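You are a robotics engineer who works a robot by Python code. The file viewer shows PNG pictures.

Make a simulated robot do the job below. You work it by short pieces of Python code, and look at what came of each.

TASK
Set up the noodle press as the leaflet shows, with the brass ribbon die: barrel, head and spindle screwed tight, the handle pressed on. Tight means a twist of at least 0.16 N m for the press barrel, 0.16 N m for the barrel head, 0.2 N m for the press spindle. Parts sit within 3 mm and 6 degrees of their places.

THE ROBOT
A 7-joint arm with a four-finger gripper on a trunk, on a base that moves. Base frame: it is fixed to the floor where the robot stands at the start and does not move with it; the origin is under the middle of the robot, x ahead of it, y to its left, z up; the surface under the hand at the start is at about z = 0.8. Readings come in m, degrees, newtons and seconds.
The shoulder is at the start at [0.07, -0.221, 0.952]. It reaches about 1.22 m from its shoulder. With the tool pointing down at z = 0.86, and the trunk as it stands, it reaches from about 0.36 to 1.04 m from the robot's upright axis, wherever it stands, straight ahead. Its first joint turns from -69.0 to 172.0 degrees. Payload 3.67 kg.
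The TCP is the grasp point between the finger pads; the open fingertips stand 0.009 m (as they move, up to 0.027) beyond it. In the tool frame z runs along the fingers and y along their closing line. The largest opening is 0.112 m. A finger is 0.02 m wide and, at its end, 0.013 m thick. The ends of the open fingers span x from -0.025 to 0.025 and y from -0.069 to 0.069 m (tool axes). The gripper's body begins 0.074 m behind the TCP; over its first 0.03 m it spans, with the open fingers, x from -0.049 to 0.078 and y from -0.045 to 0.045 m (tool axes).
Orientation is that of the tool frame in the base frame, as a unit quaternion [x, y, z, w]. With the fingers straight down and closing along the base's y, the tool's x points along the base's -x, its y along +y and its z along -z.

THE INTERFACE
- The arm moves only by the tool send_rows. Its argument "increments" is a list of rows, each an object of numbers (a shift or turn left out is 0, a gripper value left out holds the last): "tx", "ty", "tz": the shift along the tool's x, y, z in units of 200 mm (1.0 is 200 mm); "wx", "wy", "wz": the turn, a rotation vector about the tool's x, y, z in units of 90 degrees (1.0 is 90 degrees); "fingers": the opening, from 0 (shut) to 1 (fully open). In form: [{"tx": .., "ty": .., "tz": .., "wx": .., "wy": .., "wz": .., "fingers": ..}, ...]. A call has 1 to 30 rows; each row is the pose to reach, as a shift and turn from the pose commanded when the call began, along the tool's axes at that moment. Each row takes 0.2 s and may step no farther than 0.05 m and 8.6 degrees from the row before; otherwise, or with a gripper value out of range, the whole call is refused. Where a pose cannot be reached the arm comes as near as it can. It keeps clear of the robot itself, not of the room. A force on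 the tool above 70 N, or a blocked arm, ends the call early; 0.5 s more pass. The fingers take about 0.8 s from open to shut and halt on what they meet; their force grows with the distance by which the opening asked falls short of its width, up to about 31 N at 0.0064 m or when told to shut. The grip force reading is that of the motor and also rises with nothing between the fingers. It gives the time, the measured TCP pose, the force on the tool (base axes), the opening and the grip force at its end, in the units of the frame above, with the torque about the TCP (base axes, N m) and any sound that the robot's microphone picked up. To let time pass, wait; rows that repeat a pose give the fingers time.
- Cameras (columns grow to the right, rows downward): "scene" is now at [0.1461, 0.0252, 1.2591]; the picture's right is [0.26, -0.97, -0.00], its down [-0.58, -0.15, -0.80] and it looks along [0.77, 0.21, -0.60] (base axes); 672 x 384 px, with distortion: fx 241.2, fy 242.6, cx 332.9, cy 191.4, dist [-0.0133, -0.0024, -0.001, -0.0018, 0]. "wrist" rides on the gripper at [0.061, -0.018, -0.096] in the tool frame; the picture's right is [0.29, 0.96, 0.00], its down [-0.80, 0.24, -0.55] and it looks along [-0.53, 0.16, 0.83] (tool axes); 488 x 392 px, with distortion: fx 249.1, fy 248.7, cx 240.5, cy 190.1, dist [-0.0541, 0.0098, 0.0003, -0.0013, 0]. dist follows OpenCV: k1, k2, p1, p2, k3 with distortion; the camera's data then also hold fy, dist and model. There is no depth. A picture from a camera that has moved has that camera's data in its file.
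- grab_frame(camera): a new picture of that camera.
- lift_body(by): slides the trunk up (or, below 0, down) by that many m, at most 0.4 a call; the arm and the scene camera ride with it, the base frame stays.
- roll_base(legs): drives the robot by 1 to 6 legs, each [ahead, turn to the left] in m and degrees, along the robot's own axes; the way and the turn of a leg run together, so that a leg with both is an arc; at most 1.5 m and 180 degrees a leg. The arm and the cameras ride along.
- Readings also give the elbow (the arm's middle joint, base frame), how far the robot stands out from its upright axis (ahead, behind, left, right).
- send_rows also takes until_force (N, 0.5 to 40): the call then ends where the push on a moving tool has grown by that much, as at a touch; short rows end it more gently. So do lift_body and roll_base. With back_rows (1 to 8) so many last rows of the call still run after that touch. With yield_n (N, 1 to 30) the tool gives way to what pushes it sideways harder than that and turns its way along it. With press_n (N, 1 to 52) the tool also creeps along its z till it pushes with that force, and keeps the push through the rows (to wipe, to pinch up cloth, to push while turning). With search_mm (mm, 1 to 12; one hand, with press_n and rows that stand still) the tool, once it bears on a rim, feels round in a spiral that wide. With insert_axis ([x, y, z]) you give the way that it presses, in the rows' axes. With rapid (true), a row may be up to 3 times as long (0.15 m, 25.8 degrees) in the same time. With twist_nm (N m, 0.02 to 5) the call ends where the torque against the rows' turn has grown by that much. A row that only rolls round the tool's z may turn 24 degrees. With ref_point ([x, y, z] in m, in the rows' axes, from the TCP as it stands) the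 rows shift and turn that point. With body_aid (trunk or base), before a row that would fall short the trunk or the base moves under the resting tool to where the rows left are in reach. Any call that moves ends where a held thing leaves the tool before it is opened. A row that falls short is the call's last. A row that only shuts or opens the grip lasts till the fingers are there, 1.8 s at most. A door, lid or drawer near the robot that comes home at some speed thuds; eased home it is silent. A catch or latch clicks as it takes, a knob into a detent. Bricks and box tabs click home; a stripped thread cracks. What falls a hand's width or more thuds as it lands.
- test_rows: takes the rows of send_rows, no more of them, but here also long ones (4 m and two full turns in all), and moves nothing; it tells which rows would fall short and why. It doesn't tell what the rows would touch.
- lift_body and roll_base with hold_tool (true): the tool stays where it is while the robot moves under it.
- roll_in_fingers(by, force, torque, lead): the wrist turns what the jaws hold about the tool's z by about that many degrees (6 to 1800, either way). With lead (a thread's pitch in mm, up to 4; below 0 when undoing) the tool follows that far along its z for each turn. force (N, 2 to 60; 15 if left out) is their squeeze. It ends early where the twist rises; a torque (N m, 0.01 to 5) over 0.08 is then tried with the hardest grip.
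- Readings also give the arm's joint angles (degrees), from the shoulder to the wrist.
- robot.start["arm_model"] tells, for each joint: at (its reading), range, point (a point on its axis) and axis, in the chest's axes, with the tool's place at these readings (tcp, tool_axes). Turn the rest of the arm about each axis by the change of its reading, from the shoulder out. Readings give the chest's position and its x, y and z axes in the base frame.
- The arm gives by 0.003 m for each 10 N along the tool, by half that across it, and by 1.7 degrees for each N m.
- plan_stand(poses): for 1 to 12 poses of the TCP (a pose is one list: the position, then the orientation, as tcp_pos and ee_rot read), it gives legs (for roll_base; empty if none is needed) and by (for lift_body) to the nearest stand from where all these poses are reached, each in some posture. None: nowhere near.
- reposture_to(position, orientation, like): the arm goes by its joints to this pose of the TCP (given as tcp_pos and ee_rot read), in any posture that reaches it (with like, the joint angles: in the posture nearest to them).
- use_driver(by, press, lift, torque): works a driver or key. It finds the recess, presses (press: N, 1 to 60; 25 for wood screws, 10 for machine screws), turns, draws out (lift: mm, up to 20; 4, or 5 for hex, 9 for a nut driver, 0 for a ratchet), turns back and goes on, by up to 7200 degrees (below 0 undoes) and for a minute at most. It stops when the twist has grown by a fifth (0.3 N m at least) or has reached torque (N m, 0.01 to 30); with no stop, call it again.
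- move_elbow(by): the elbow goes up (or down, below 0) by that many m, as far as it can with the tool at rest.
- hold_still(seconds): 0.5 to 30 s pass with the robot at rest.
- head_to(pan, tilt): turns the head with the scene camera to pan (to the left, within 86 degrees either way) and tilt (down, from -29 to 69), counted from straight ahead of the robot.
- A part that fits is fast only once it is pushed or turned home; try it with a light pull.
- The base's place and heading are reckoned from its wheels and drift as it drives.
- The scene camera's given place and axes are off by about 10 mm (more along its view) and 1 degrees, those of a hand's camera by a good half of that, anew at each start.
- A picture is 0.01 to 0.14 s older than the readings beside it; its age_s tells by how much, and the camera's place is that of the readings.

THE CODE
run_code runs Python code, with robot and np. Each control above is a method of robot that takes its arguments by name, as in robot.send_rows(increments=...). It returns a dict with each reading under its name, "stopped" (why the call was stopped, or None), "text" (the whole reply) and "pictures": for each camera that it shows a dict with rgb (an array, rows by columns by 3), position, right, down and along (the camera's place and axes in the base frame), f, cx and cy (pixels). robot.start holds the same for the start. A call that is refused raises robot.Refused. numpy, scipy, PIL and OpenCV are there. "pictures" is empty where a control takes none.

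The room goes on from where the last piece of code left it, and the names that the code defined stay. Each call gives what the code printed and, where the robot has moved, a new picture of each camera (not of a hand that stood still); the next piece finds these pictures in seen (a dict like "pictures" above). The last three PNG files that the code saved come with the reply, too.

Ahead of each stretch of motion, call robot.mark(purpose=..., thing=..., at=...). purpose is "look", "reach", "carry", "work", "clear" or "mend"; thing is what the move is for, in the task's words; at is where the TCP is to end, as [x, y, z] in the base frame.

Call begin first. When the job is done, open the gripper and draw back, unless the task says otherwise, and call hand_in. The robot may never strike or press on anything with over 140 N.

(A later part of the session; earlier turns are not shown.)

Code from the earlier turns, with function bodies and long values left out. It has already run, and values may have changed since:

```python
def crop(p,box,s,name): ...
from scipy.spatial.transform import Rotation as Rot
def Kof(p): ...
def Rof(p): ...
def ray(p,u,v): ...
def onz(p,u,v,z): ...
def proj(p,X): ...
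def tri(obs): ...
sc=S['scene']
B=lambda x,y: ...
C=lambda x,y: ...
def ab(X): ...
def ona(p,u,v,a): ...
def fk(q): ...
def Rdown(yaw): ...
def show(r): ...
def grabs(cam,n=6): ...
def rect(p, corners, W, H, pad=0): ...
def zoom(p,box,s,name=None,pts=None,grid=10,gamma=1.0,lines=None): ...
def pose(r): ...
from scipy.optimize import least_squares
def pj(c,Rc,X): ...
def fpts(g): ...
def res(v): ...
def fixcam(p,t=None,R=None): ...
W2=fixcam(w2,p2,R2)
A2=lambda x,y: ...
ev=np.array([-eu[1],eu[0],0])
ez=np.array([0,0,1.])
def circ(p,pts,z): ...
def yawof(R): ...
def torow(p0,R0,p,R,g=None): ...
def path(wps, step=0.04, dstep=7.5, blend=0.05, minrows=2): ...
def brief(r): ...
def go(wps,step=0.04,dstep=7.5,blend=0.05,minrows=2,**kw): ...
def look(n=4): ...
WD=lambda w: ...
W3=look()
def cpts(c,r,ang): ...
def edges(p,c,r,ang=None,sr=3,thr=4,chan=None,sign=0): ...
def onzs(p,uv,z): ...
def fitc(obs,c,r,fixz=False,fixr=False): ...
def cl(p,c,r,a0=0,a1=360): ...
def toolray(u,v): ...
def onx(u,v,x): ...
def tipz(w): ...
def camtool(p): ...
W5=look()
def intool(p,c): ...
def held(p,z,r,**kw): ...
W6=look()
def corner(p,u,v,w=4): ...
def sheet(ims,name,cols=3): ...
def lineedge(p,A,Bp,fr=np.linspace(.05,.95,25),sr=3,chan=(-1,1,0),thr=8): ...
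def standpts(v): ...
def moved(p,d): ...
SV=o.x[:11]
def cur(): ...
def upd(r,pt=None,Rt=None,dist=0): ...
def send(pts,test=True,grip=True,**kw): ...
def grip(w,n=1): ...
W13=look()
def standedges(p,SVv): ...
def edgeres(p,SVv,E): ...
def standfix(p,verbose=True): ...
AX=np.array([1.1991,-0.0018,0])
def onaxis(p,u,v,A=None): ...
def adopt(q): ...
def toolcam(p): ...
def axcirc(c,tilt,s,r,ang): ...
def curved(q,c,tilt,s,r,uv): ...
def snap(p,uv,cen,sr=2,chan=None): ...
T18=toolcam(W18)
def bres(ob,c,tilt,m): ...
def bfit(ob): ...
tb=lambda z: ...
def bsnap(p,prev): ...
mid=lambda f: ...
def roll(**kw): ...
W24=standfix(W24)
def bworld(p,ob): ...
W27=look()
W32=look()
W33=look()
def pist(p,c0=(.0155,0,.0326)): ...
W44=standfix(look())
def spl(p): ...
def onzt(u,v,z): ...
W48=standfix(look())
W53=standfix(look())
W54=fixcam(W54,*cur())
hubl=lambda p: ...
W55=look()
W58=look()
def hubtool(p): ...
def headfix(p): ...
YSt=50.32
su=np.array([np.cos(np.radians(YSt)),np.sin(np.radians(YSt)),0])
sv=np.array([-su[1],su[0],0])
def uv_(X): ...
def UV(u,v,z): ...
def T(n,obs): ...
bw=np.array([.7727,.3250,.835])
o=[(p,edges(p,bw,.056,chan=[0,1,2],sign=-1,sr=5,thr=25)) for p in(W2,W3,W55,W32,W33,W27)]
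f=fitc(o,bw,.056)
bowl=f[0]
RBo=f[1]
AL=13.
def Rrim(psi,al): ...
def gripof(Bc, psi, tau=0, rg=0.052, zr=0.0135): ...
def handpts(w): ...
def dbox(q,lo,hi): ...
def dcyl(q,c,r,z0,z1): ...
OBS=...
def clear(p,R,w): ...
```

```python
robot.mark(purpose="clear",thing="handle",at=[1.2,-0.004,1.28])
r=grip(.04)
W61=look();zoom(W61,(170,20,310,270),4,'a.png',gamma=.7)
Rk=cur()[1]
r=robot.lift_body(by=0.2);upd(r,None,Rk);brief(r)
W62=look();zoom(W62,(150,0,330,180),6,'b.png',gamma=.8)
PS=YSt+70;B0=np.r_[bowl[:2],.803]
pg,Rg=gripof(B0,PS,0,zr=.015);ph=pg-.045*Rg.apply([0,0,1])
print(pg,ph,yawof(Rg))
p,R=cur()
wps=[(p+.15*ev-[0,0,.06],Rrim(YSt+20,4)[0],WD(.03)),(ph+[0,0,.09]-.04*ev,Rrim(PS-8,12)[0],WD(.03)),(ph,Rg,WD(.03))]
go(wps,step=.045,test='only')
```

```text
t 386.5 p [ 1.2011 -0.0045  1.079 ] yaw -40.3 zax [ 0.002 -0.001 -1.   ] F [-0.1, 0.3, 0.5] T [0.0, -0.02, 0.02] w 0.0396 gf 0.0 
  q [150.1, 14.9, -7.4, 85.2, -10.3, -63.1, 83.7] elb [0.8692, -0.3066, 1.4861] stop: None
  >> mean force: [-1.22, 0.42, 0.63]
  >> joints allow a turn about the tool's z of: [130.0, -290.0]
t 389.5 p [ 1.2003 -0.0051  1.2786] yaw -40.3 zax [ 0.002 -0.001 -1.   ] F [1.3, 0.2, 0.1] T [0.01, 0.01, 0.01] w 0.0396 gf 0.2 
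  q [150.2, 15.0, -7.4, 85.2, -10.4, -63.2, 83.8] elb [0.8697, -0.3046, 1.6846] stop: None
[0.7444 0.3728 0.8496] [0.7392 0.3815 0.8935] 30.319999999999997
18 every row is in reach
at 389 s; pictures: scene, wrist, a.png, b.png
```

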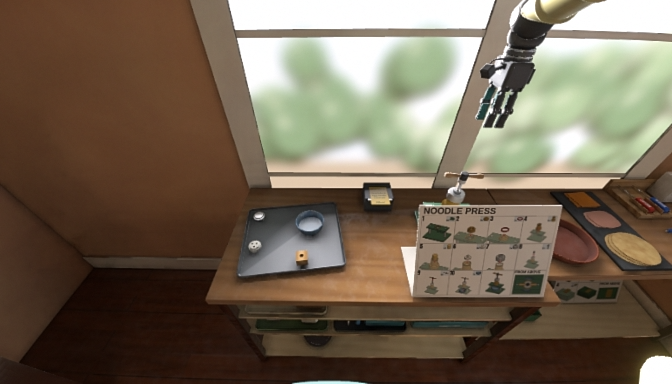

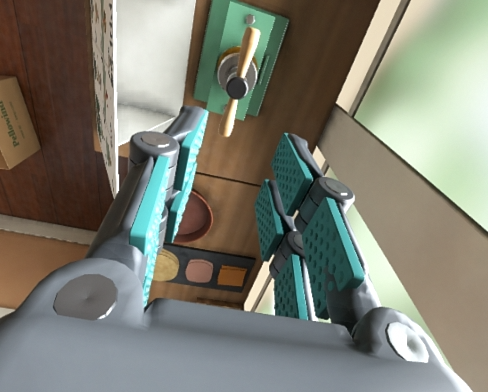

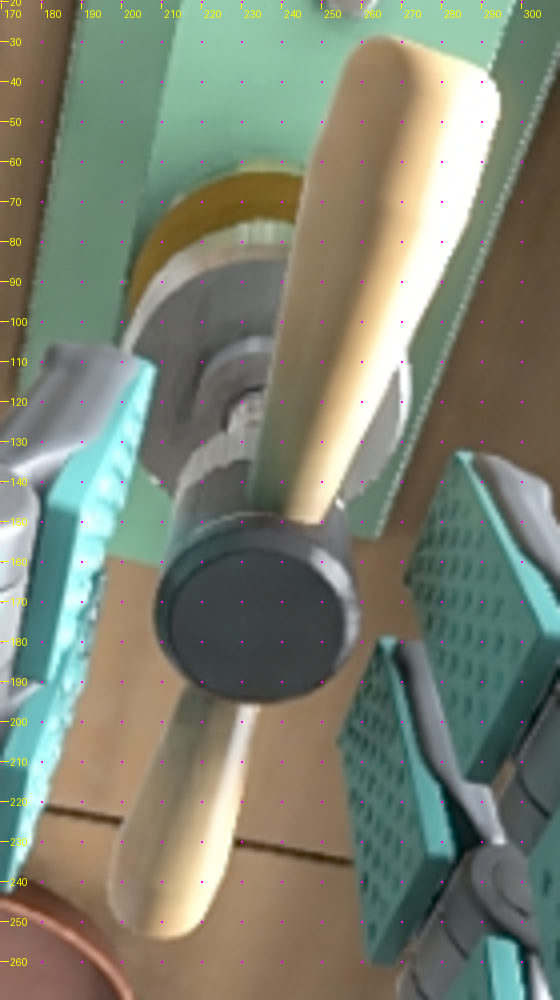

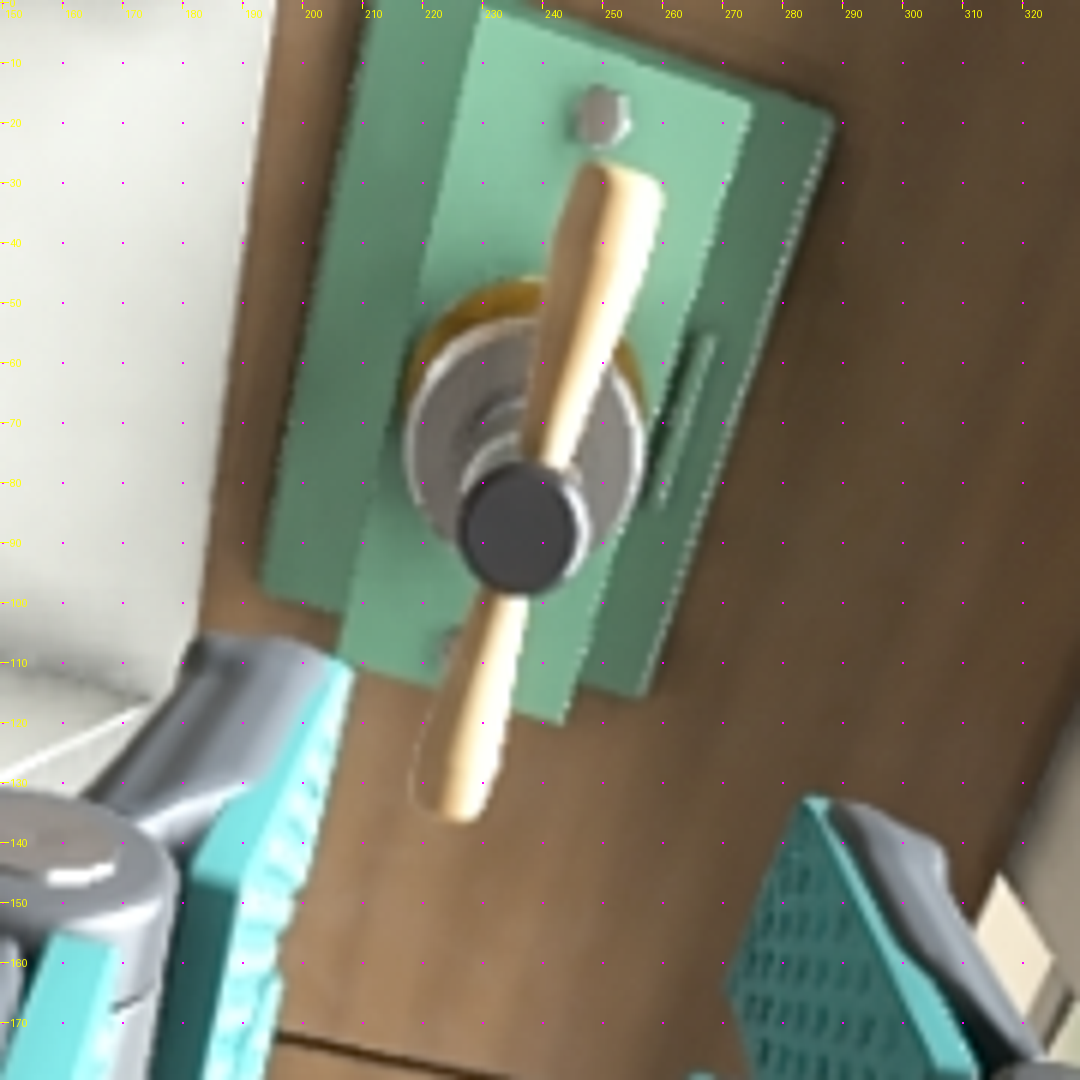

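```python
a=onz(W62,253,29,1.061);b=onz(W62,224.5,135,1.061);print('bar dir',np.degrees(np.arctan2(*(a-b)[[1,0]])),'stand',YSt+90)
p0,R0=cur()
seq=[(ph,Rg),(pg,Rg)]+[gripof(UV(u,v,z),YSt+f,t) for u,v,z,f,t in[(.02,.5,.93,70,0),(.108,.2,.93,70,0),(.108,.04,.828,70,0),(.05,0,.828,25,0),(-.003,0,.81,0,9)]]
print(robot.test_rows(increments=[torow(p0,R0,p,R) for p,R in seq])['text'])
robot.mark(purpose="reach",thing="bowl",at=[float(x) for x in pg])
r=go(wps,step=.045,blend=.08)
W63=look();zoom(W63,(60,40,330,260),4,'a.png',gamma=.8,lines=[cl(W63,bowl,.0565),cl(W63,bowl,.0535)])
```

```text
bar dir 140.15876440725577 stand 140.32
every row is in reach
t 393.5 p [0.7411 0.385  0.8947] yaw 29.9 zax [ 0.116 -0.195 -0.974] F [-1.2, 0.0, 0.1] T [0.0, 0.02, -0.01] w 0.0302 gf 0.2 
  q [107.3, -15.9, 30.7, 61.8, -37.8, -63.7, 71.8] elb [0.7549, 0.0354, 1.3875] stop: None
  >> joints allow a turn about the tool's z of: [110.0, -250.0]
at 393 s; pictures: scene, wrist, a.png
```

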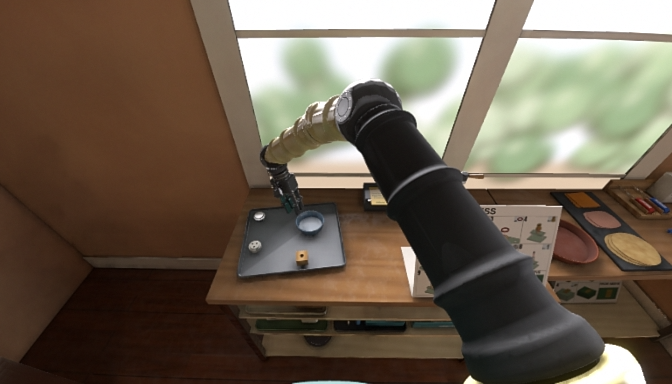

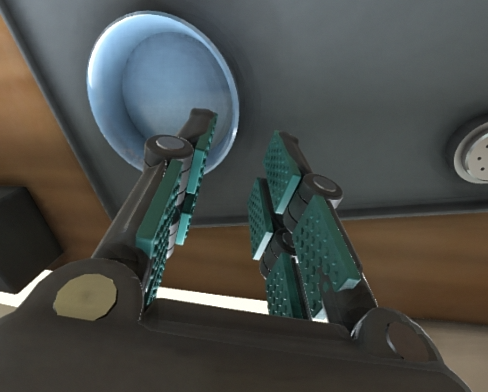

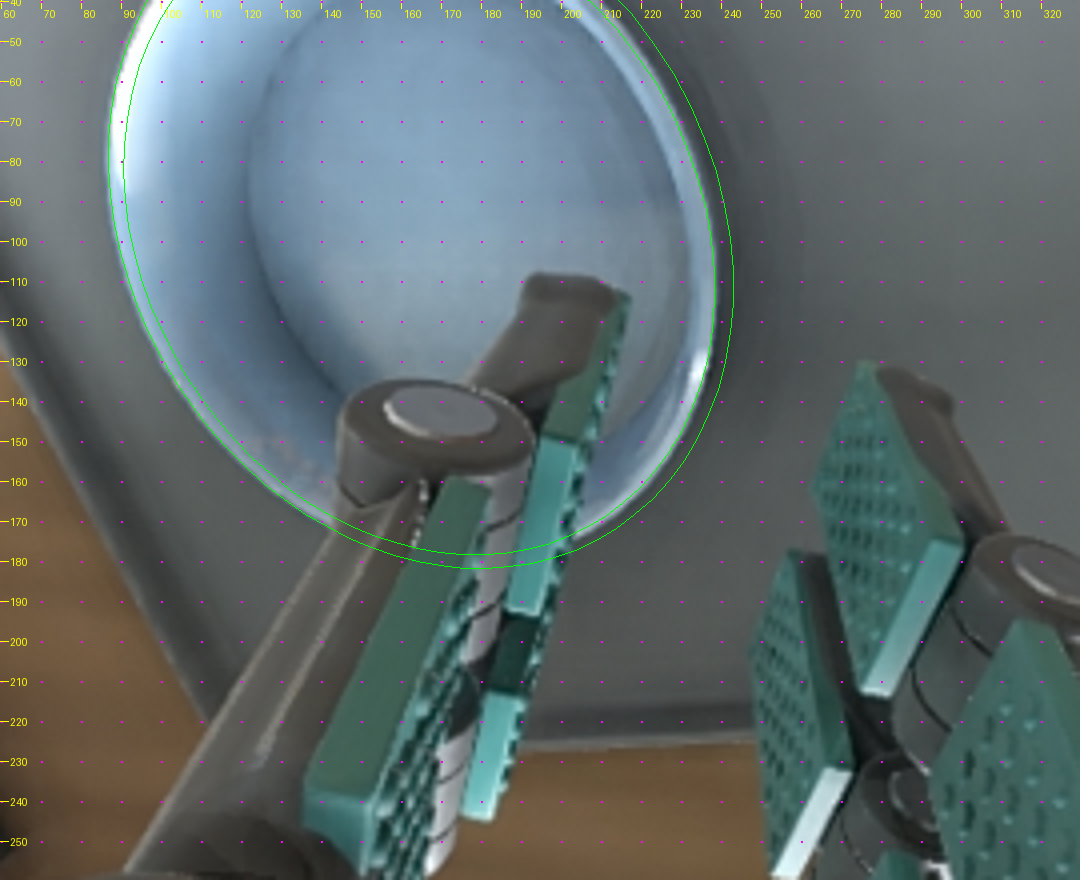

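```python
def rimedges(p,c,r=.0555,sr=5,mask=None,ang=None):
    e=edges(p,c,r,ang=np.arange(0,360,4.) if ang is None else ang,chan=[0,1,2],sign=-1,sr=sr,thr=50)
    return np.array([q for q in e if mask is None or mask(*q)])
m=lambda u,v: not(135<u<208 and v>140)
e63=rimedges(W63,bowl,mask=m)
for z in(.833,.835,.837): print(fitc([(W63,e63)],np.r_[bowl[:2],z],.0555,fixz=True))
print(fitc([(W63,e63),(W2,rimedges(W2,bowl,sr=2.5)),(W55,rimedges(W55,bowl,sr=3)),(W33,rimedges(W33,bowl,sr=3))],bowl,.0555))
f=fitc([(W63,e63)],np.r_[bowl[:2],.835],.0555,fixz=True);bowl=f[0];RBo=f[1]
fl=[(122,85),(126,113),(130,55),(140,133),(222,80),(227,105)]
for z in(.805,.807):print('floor',circ(W63,fl,z))
B0=np.r_[bowl[:2],.803];pg,Rg=gripof(B0,PS,0,rg=RBo-.0045,zr=.015);print(pg,cur()[0])
r=go([(pg-.022*Rg.apply([0,0,1]),Rg),(pg,Rg,WD(.026))],step=.01,blend=.005,until_force=5)
W64=look();e=rimedges(W64,bowl,RBo,mask=lambda u,v:v<110 or u<120);f=fitc([(W64,e)],bowl,RBo,fixr=True);print(f,intool(W64,f[0]),Rg.inv().apply(bowl-pg))
zoom(W64,(30,0,330,260),4,'a.png',e,gamma=.8,lines=[cl(W64,bowl,RBo)])
```

```text
(array([0.7748, 0.3236, 0.833 ]), np.float64(0.05596541328939127), 0.3)
(array([0.7737, 0.3241, 0.835 ]), np.float64(0.05526224855698931), 0.3)
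(array([0.7725, 0.3245, 0.837 ]), np.float64(0.05455908382753948), 0.3)
(array([0.7728, 0.3243, 0.836 ]), np.float64(0.05507130420018689), 0.44)
floor (array([0.778 , 0.3218]), np.float64(0.044439280352932535), np.float64(0.00048290635490117666))
floor (array([0.777 , 0.3221]), np.float64(0.043964454820775226), np.float64(0.0004777465893711016))
[0.7464 0.3708 0.8496] [0.7411 0.385  0.8947]
t 395.8 p [0.7448 0.3706 0.8495] yaw 30.5 zax [ 0.118 -0.192 -0.974] F [-0.2, -1.1, 0.1] T [0.01, -0.02, 0.02] w 0.027 gf 0.0 
  q [105.0, -16.0, 28.5, 63.0, -38.3, -59.9, 72.0] elb [0.7596, 0.0392, 1.3664] stop: None
  >> joints allow a turn about the tool's z of: [110.0, -250.0]
(array([0.7734, 0.3246, 0.836 ]), np.float64(0.05526224855698931), 0.27) [-0.0005 -0.0493  0.0254] [-0.     -0.0495  0.0264]
at 396 s; pictures: scene, wrist, a.png
```

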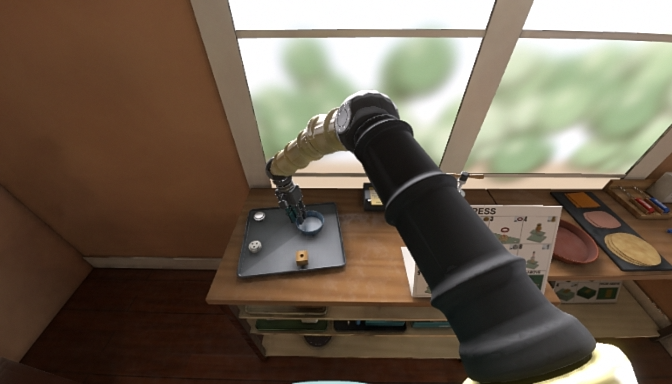

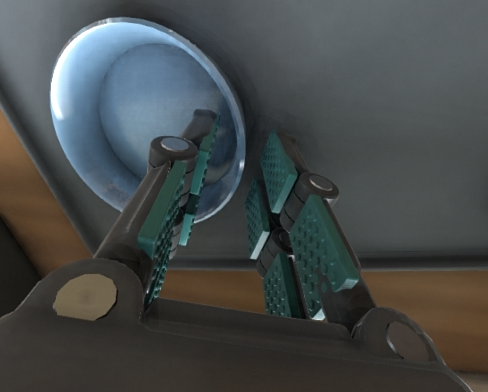

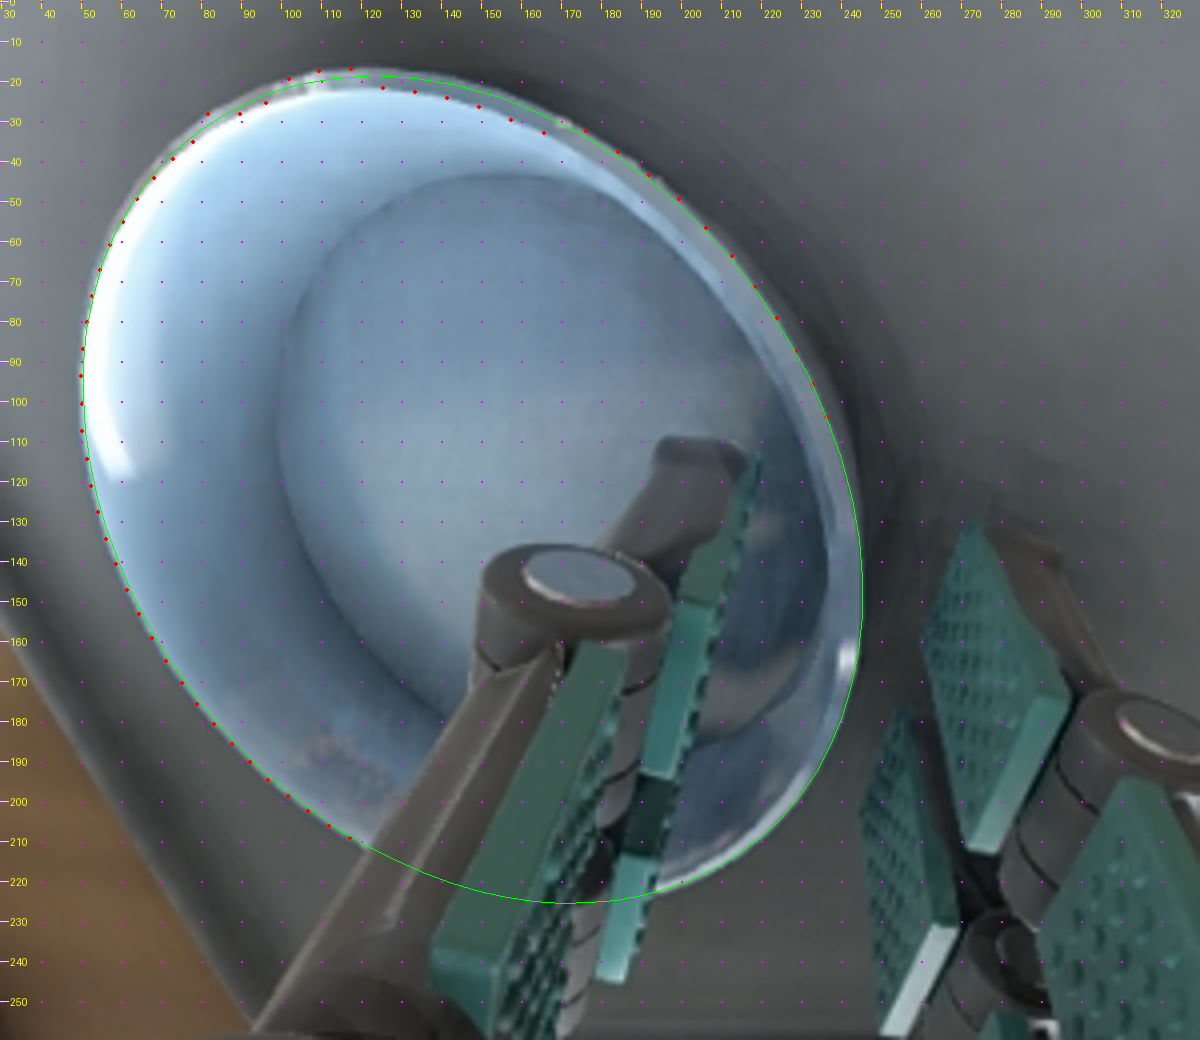

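```python
r=grip(.002)
robot.mark(purpose="carry",thing="bowl",at=[float(x) for x in gripof(UV(-.003,0,.81),YSt,9)[0]])
p,R=cur()
r=go([(p+[0,0,.06],R)],step=.02)
W65=look()
def circ3(q,c,n,r,N=361):
    n=n/np.linalg.norm(n);a=np.cross(n,[1,0,0.]);a/=np.linalg.norm(a);b=np.cross(n,a);t=np.linspace(0,2*np.pi,N);return proj(q,c+r*(np.outer(np.cos(t),a)+np.outer(np.sin(t),b)))
def dcurve(P,uv):
    d=np.linalg.norm(P[None]-uv[:,None],axis=2);k=d.argmin(1);t=P[(k+1)%360]-P[(k-1)%360];t/=np.linalg.norm(t,axis=1)[:,None];e=uv-P[k];return e[:,0]*t[:,1]-e[:,1]*t[:,0]
bc0=np.array([-.0005,-.0493,.0254]);bn0=Rg.inv().apply([0,0,1])
zoom(W65,(30,0,330,260),4,'a.png',gamma=.8,lines=[circ3(T18,bc0,bn0,.0555),circ3(T18,bc0-.029*bn0,bn0,.0465)])
```

```text
t 396.4 p [0.7442 0.3698 0.8485] yaw 30.5 zax [ 0.116 -0.193 -0.974] F [-0.2, -1.1, 0.2] T [0.02, 0.08, 0.04] w 0.0101 gf 30.8 
  q [105.0, -16.0, 28.5, 63.1, -38.3, -59.8, 72.1] elb [0.7596, 0.0392, 1.3664] stop: None
  >> mean force: [-0.13, -0.19, 0.24]
  >> joints allow a turn about the tool's z of: [110.0, -250.0]
t 397.9 p [0.7452 0.3694 0.9092] yaw 30.4 zax [ 0.116 -0.191 -0.975] F [-0.5, 0.6, -0.5] T [0.08, 0.04, -0.03] w 0.0101 gf 30.3 
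  q [110.2, -14.5, 30.8, 66.3, -37.6, -62.0, 72.0] elb [0.7611, 0.0241, 1.4121] stop: None
  >> joints allow a turn about the tool's z of: [110.0, -250.0]
at 398 s; pictures: scene, wrist, a.png
```

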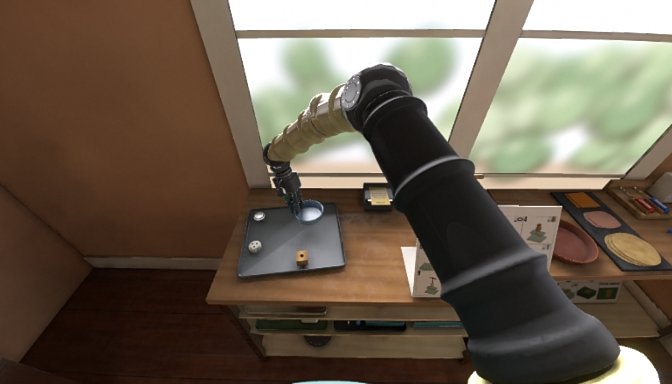

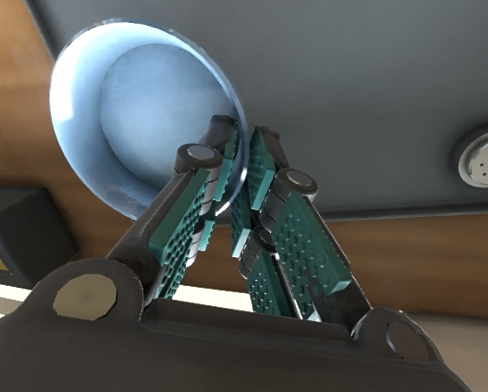

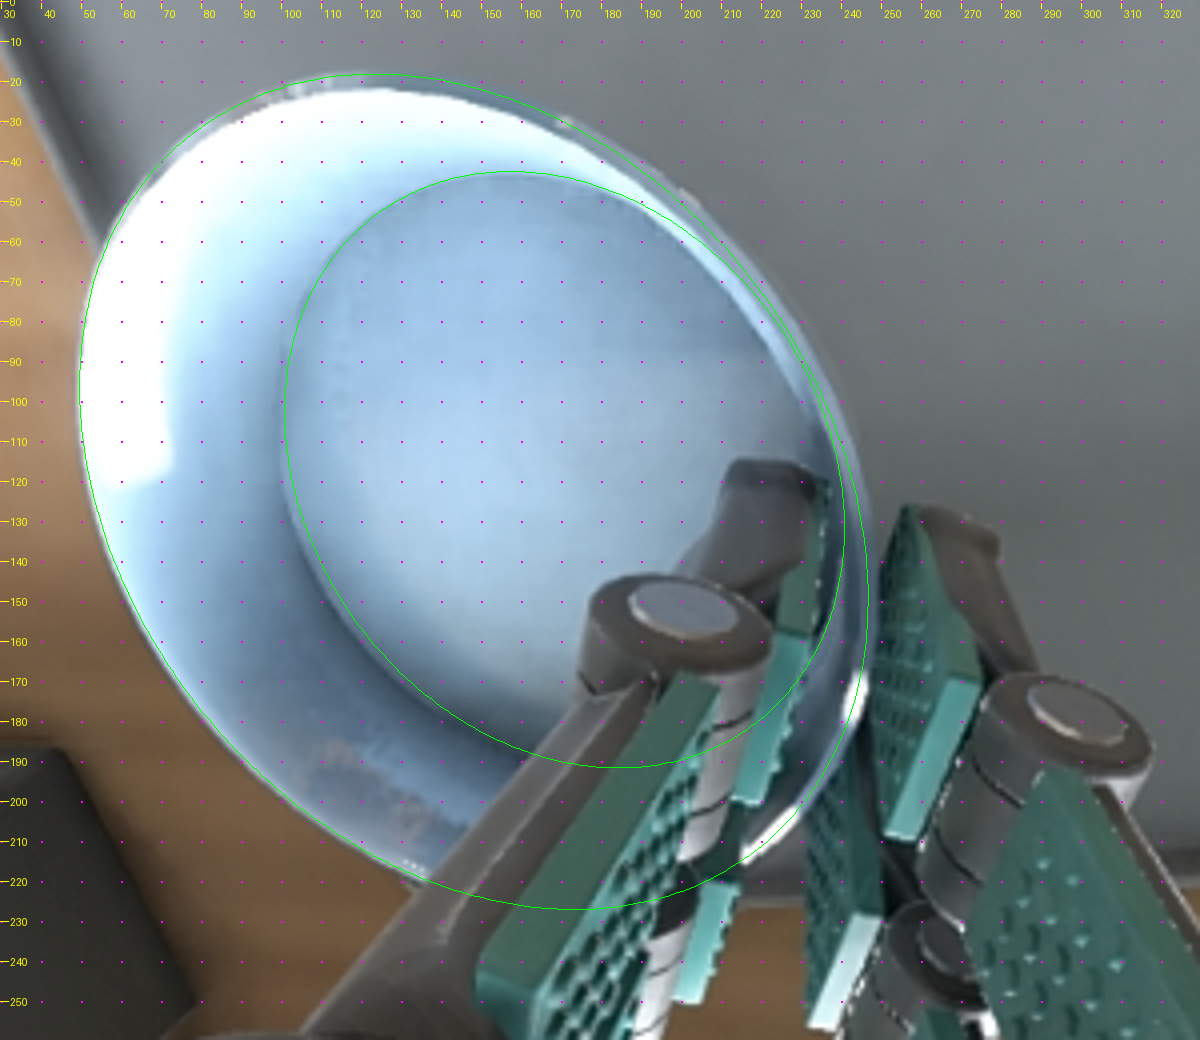

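```python
bc=np.array([-.0005,-.0488,.0252]);rt=Rg.inv().apply(Rrim(PS,AL)[1]);be=bc-.033*bn0+.0495*rt
def gb(u,v,z,ph,ta=0):
    R,rr=Rrim(YSt+ph,AL+ta);return UV(u,v,z)+.0495*rr-R.apply(be),R
def bowlnow(p=None):
    t,R=cur() if p is None else (p['t'],p['R']);return uv_(t+R.apply(be-.0495*rt)),uv_(t+R.apply(be))
print(bowlnow())
for a in[(.108,.09,.925,70),(.108,.045,.845,70),(.05,.003,.83,25),(-.003,0,.8095,0,9)]: print(a,clear(*gb(*a),.01))
r=go([gb(.02,.47,.935,70),gb(.105,.25,.94,70),gb(.108,.075,.93,70),gb(.108,.045,.85,68)],step=.035,blend=.05)
W66=look();print(bowlnow())
sp_=standpts(SV)
def standlines(p): return [proj(p,np.linspace(UV(*a),UV(*b),20)) for a,b in[((.038,-.09,.894),(.038,.09,.894)),((.072,-.1,.809),(.072,.1,.809)),((.0503,-.029,.819),(.0503,.029,.819)),((.038,.09,.894),(-.038,.09,.894))]]
zoom(W66,(0,0,400,300),3,'a.png',gamma=.8,grid=20,lines=[circ3(T18,bc,bn0,.0555)]+standlines(W66))
```

```text
(array([-0.0213,  0.5365,  0.8626]), array([-0.0044,  0.5831,  0.8626]))
(0.108, 0.09, 0.925, 70) {'plat': 89, 'flange': 130, 'barrel': 130, 'handle': 84, 'window': 35, 'box': 68, 'fence': 170, 'pillar': 117}
(0.108, 0.045, 0.845, 70) {'plat': 53, 'flange': 90, 'barrel': 77, 'handle': 48, 'window': 35, 'box': 67, 'fence': 85, 'pillar': 82}
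(0.05, 0.003, 0.83, 25) {'plat': 30, 'flange': 45, 'barrel': 46, 'handle': 41, 'window': 41, 'box': 92, 'fence': 40, 'pillar': 65}
(-0.003, 0, 0.8095, 0, 9) {'plat': 3, 'flange': 11, 'barrel': 14, 'handle': 48, 'window': 44, 'box': 123, 'fence': 8, 'pillar': 48}
t 402.3 p [1.2108 0.1525 0.896 ] yaw 28.3 zax [ 0.104 -0.201 -0.974] F [-0.2, -0.1, -2.1] T [0.08, 0.06, 0.02] w 0.0101 gf 31.0 
  q [108.1, 18.0, 20.8, 63.3, -45.3, -59.5, 43.4] elb [1.0015, -0.1523, 1.3919] stop: None
  >> joints allow a turn about the tool's z of: [170.0, -220.0]
(array([0.1067, 0.04  , 0.8494]), array([0.1252, 0.0859, 0.8494]))
at 402 s; pictures: scene, wrist, a.png
```

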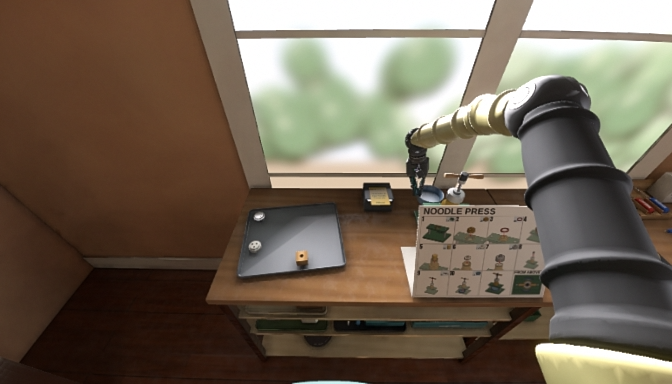

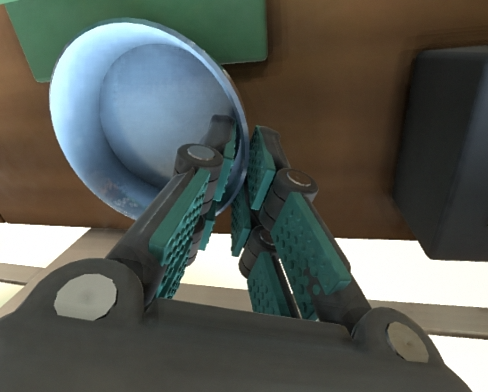

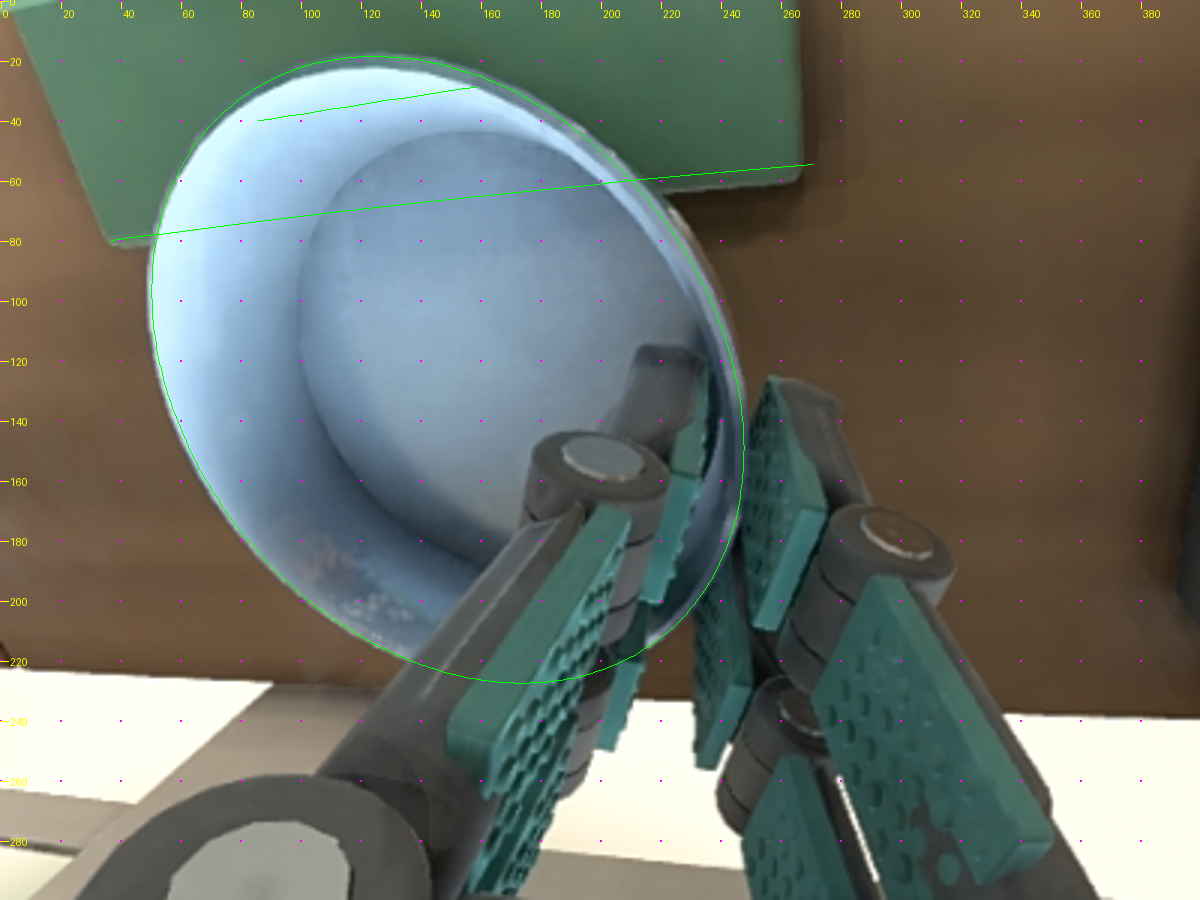

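```python
r=go([gb(.104,.028,.831,58),gb(.07,.006,.829,35,1),gb(.025,0,.827,2,6)],step=.012,dstep=5,blend=.03,until_force=6)
W67=look();print(bowlnow(),uv_(np.array(r['elbow'])))
zoom(W67,(0,0,400,300),3,'a.png',gamma=.8,grid=20,lines=[circ3(T18,bc,bn0,.0555)]+standlines(W67))
sn=grabs('scene');zoom(sn,(400,110,530,215),9,'b.png')
```

```text
t 407.3 p [1.2463 0.0692 0.8716] yaw -37.7 zax [-0.199 -0.257 -0.946] F [0.2, -0.1, -1.1] T [0.11, -0.06, -0.03] w 0.0101 gf 30.7 
  q [104.2, 21.6, 14.1, 54.9, -24.9, -70.6, 88.8] elb [1.0254, -0.1717, 1.3529] stop: None
  >> joints allow a turn about the tool's z of: [110.0, -270.0]
(array([0.027 , 0.0065, 0.8308]), array([0.0762, 0.0082, 0.8257])) [-0.2417  0.0252  1.3529]
at 407 s; pictures: scene, wrist, a.png, b.png
```

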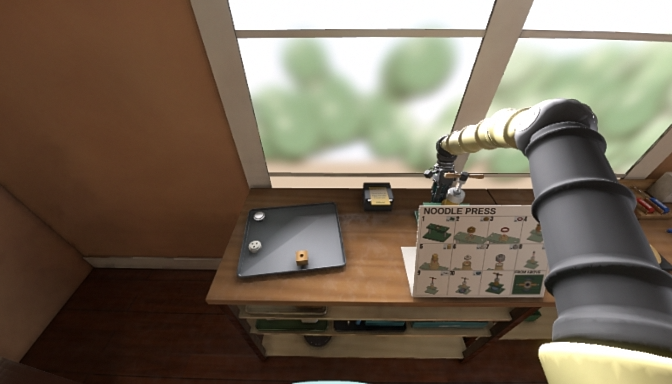

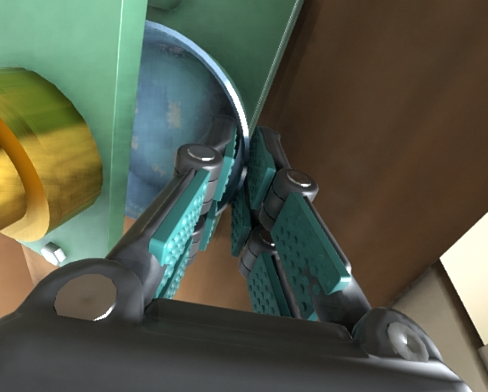

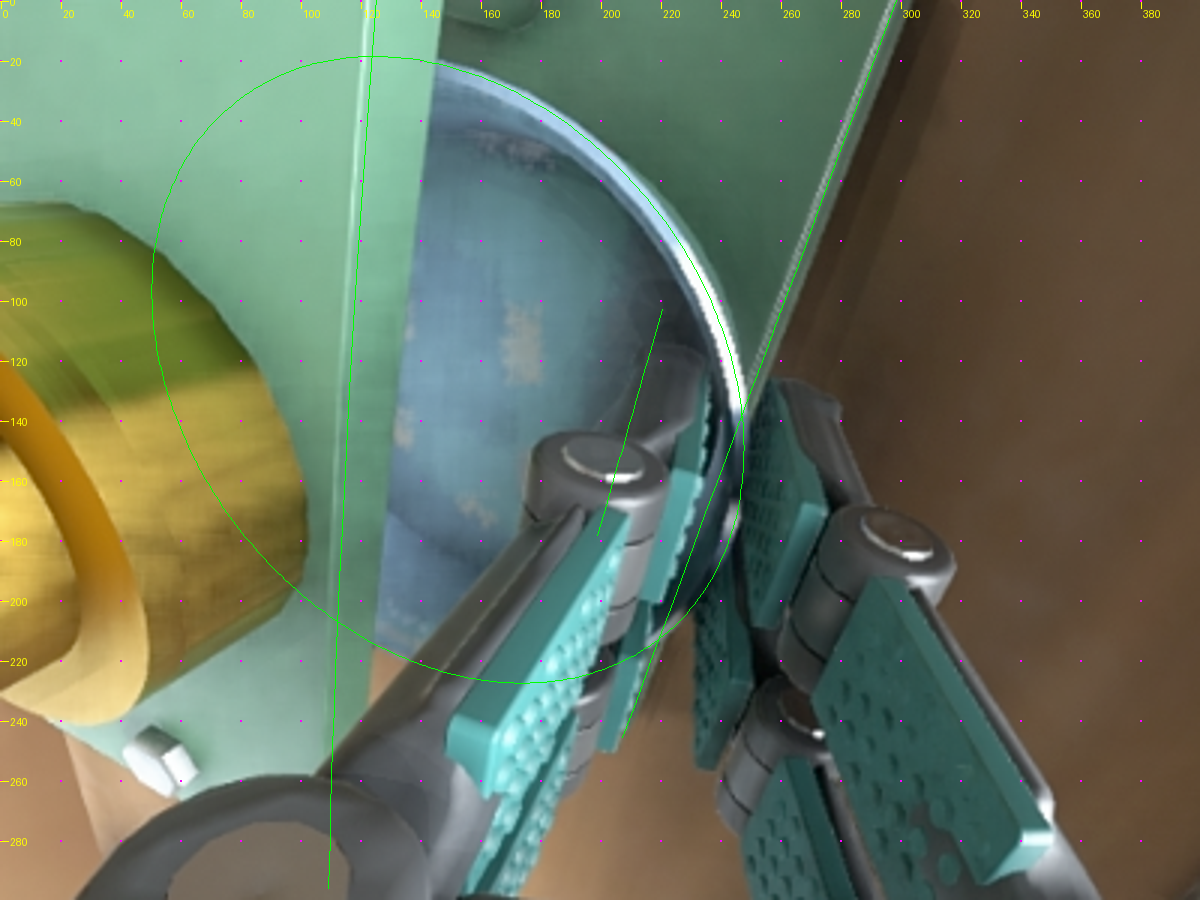

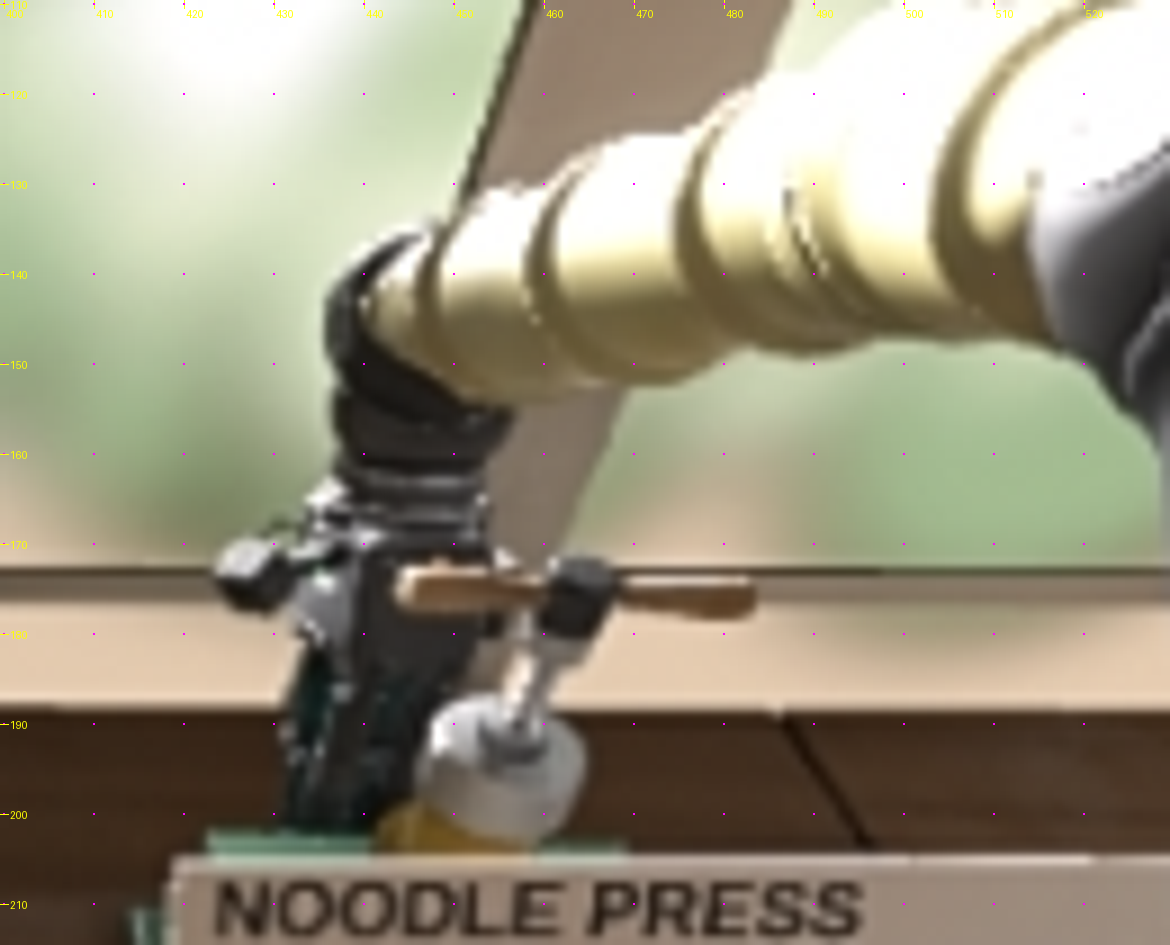

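```python
def polyd(P,uv):
    uv=np.array(uv,float);d=np.linalg.norm(P[None]-uv[:,None],axis=2);k=np.clip(d.argmin(1),1,len(P)-2);t=P[k+1]-P[k-1];t/=np.linalg.norm(t,axis=1)[:,None];e=uv-P[k];return e[:,0]*t[:,1]-e[:,1]*t[:,0]
def seg(p,a,b): return proj(p,np.linspace(UV(*a),UV(*b),300))
def rearfit(p,ob,zb0=.882):
    def f(v):
        q=moved(p,v[:6]);o=[v[:3]/.004,v[3:6]/.003,[(v[6]-zb0)/.003]]
        if 'top' in ob:o.append(polyd(seg(q,(.038,-.09,.894),(.038,.09,.894)),ob['top']))
        if 'bot' in ob:o.append(polyd(seg(q,(.038,-.09,v[6]),(.038,.09,v[6])),ob['bot']))
        if 'base' in ob:o.append(polyd(seg(q,(.0725,-.1,.809),(.0725,.1,.809)),ob['base'])/1.5)
        if 'ft' in ob:o.append(polyd(proj(q,cpts(AX+[0,0,.9188],.0339,np.linspace(YSt-120,YSt+130,400))),ob['ft']))
        if 'fb' in ob:o.append(polyd(proj(q,cpts(AX+[0,0,.895],.0339,np.linspace(YSt-120,YSt+130,400))),ob['fb'])/1.5)
        if 'bolt' in ob:o.append(proj(q,UV(0,-.075,.898))[0]-ob['bolt'])
        return np.concatenate(o)
    o=least_squares(f,np.r_[np.zeros(6),zb0],x_scale=.001);print('shift uv',(o.x[:3]@su*1000).round(1),(o.x[:3]@sv*1000).round(1),(o.x[2]*1000).round(1),'rot',np.degrees(o.x[3:6]),'zb',o.x[6],o.fun[7:].round(1));return moved(p,o.x[:6])
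zoom(W67,(0,0,160,280),5,'a.png',gamma=.8)
ob=dict(top=[(120.7,20),(116.5,100),(110.7,200)],bot=[(145,20),(136,100),(125.5,200)],base=[(296,0),(272,66),(252.5,120)],ft=[(0,117),(22,148),(39,180),(49,213),(42,235)],fb=[(20,67),(50,82),(78,115),(96,150),(102,180)],bolt=(49.5,254))
Q67=rearfit(W67,ob);print(bowlnow(Q67))
zoom(Q67,(0,0,320,280),4,'b.png',np.concatenate([np.array(v,float).reshape(-1,2) for v in ob.values()]),gamma=.8,grid=20,lines=standlines(Q67)+[cl(Q67,AX+[0,0,z],.0339,YSt-100,YSt+110) for z in(.9188,.895)])
```

```text
shift uv 0.7 -1.3 -1.3 rot [-0.0128 -0.052   0.2491] zb 0.8818968922056328 [-1.6 -2.6 -1.6 -0.2 -0.2  0.6  1.4  0.9  0.4  0.9  1.8  1.7  0.5  1.6  0.9 -0.4  0.1 -0.5 -1.2  0.1  2.8]
(array([0.0278, 0.0049, 0.8295]), array([0.077 , 0.0068, 0.8244]))
at 407 s; pictures: a.png, b.png
```

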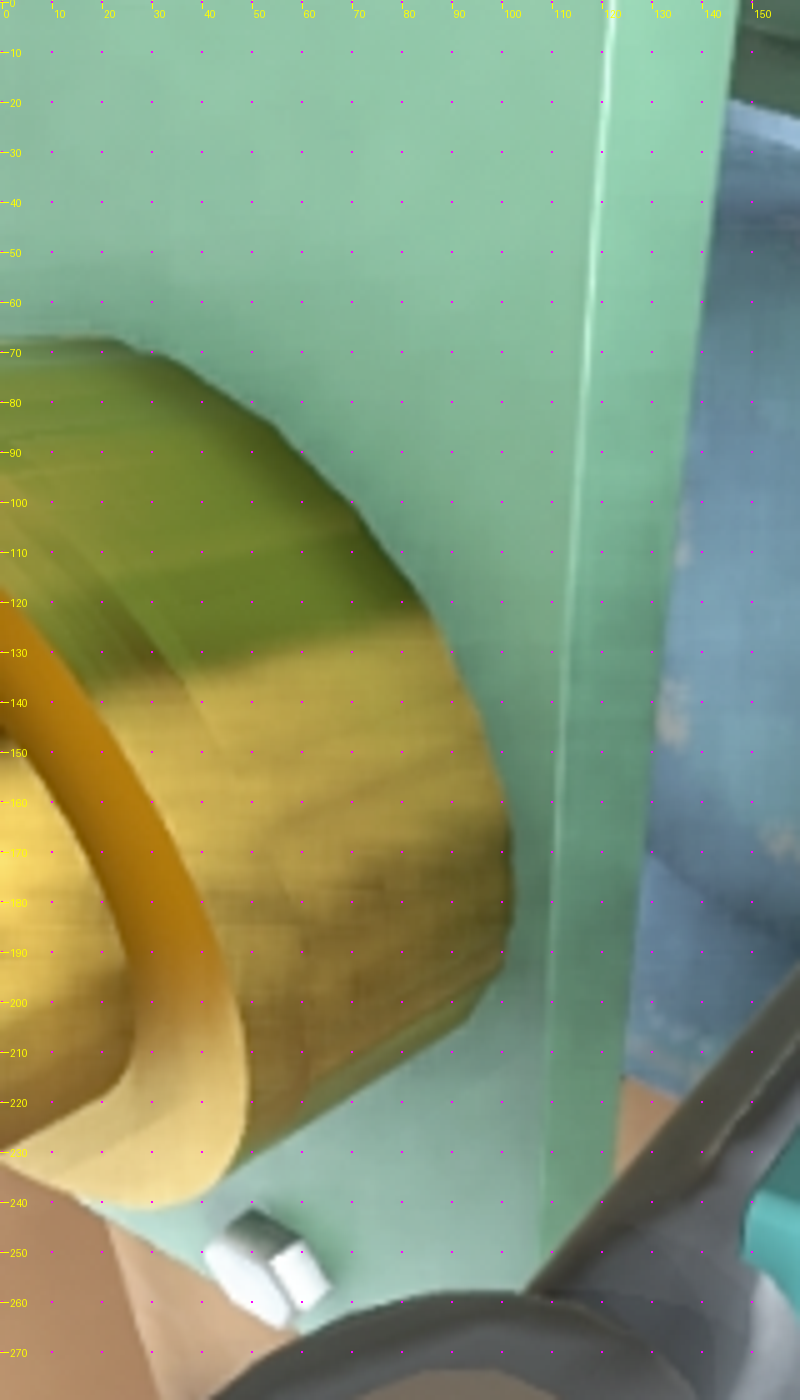

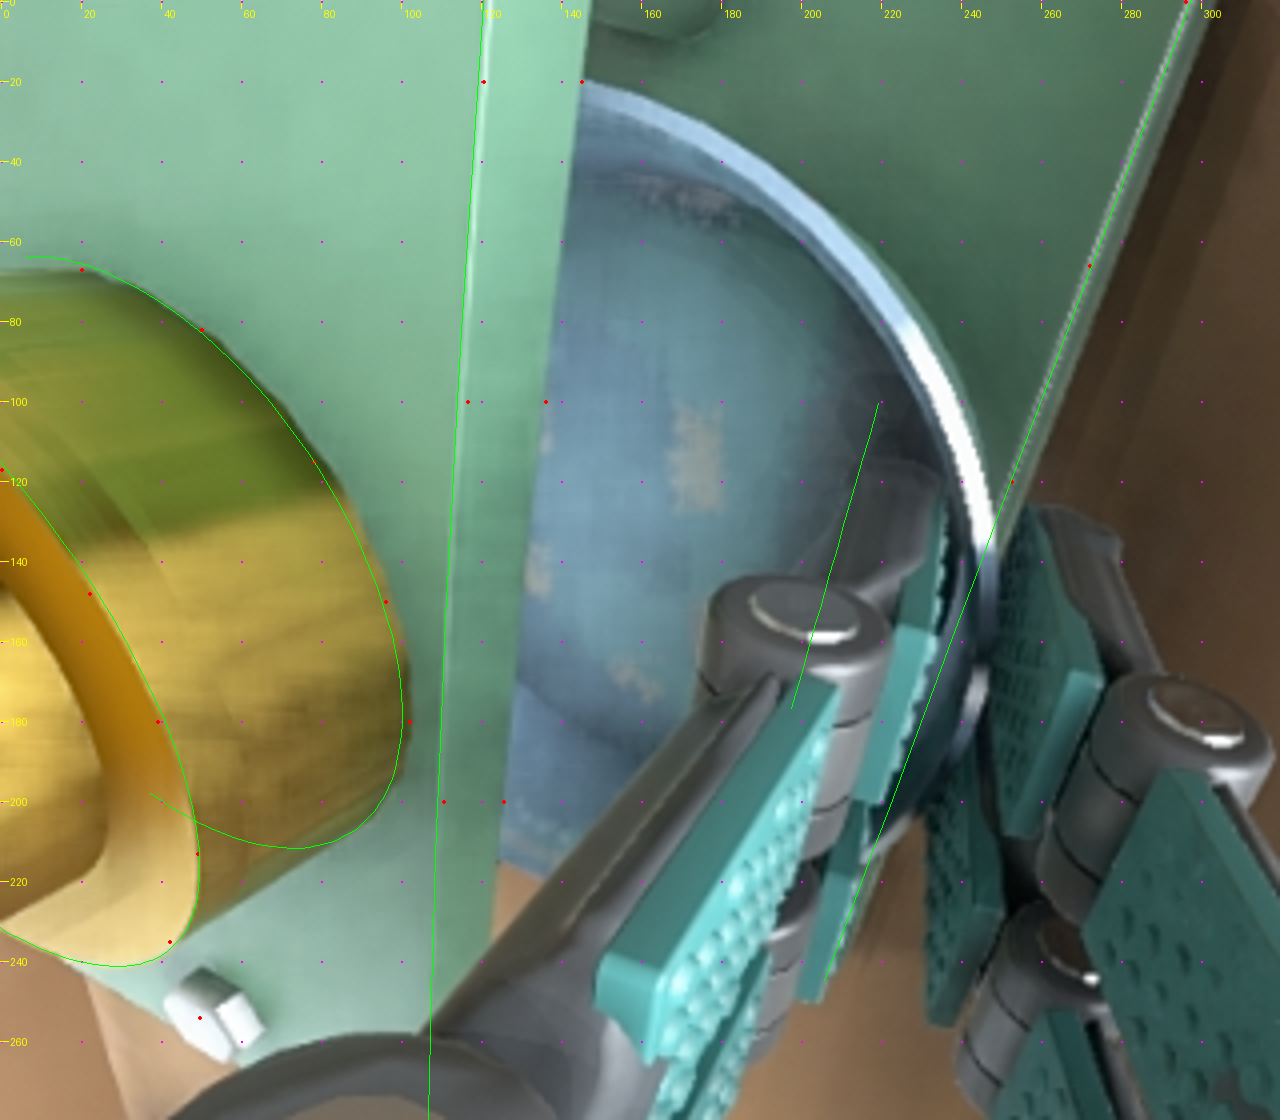

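```python
adopt(Q67)
r=go([gb(.012,.001,.8255,0,8.5),gb(-.0025,0,.824,0,9)],step=.006,dstep=3,blend=.005,until_force=4)
W68=look();print(bowlnow(),uv_(np.array(r['elbow'])))
zoom(W68,(0,0,330,280),4,'a.png',gamma=.8,grid=20,lines=standlines(W68)+[cl(W68,AX+[0,0,z],.0339,YSt-100,YSt+110) for z in(.9188,.895)])
```

```text
t 409.6 p [1.234  0.0404 0.8713] yaw -39.6 zax [-0.237 -0.286 -0.928] F [0.9, 1.7, -3.2] T [0.05, -0.1, -0.05] w 0.0101 gf 30.8 
  q [105.8, 23.2, 13.6, 59.1, -25.4, -71.2, 90.8] elb [1.0334, -0.1871, 1.364] stop: stopped in row 7: the force on the tool changed by as much as was asked; the commanded pose now lies on the row's line, as far along as the tool got
  >> joints allow a turn about the tool's z of: [110.0, -280.0]
  >> stopped in row 7: the force on the tool changed by as much as was asked; the commanded pose now lies on the row's line, as far along as the tool got
(array([-0.005 , -0.0005,  0.8334]), array([ 0.044 , -0.0004,  0.8258])) [-0.2484  0.0092  1.364 ]
at 410 s; pictures: scene, wrist, a.png
```

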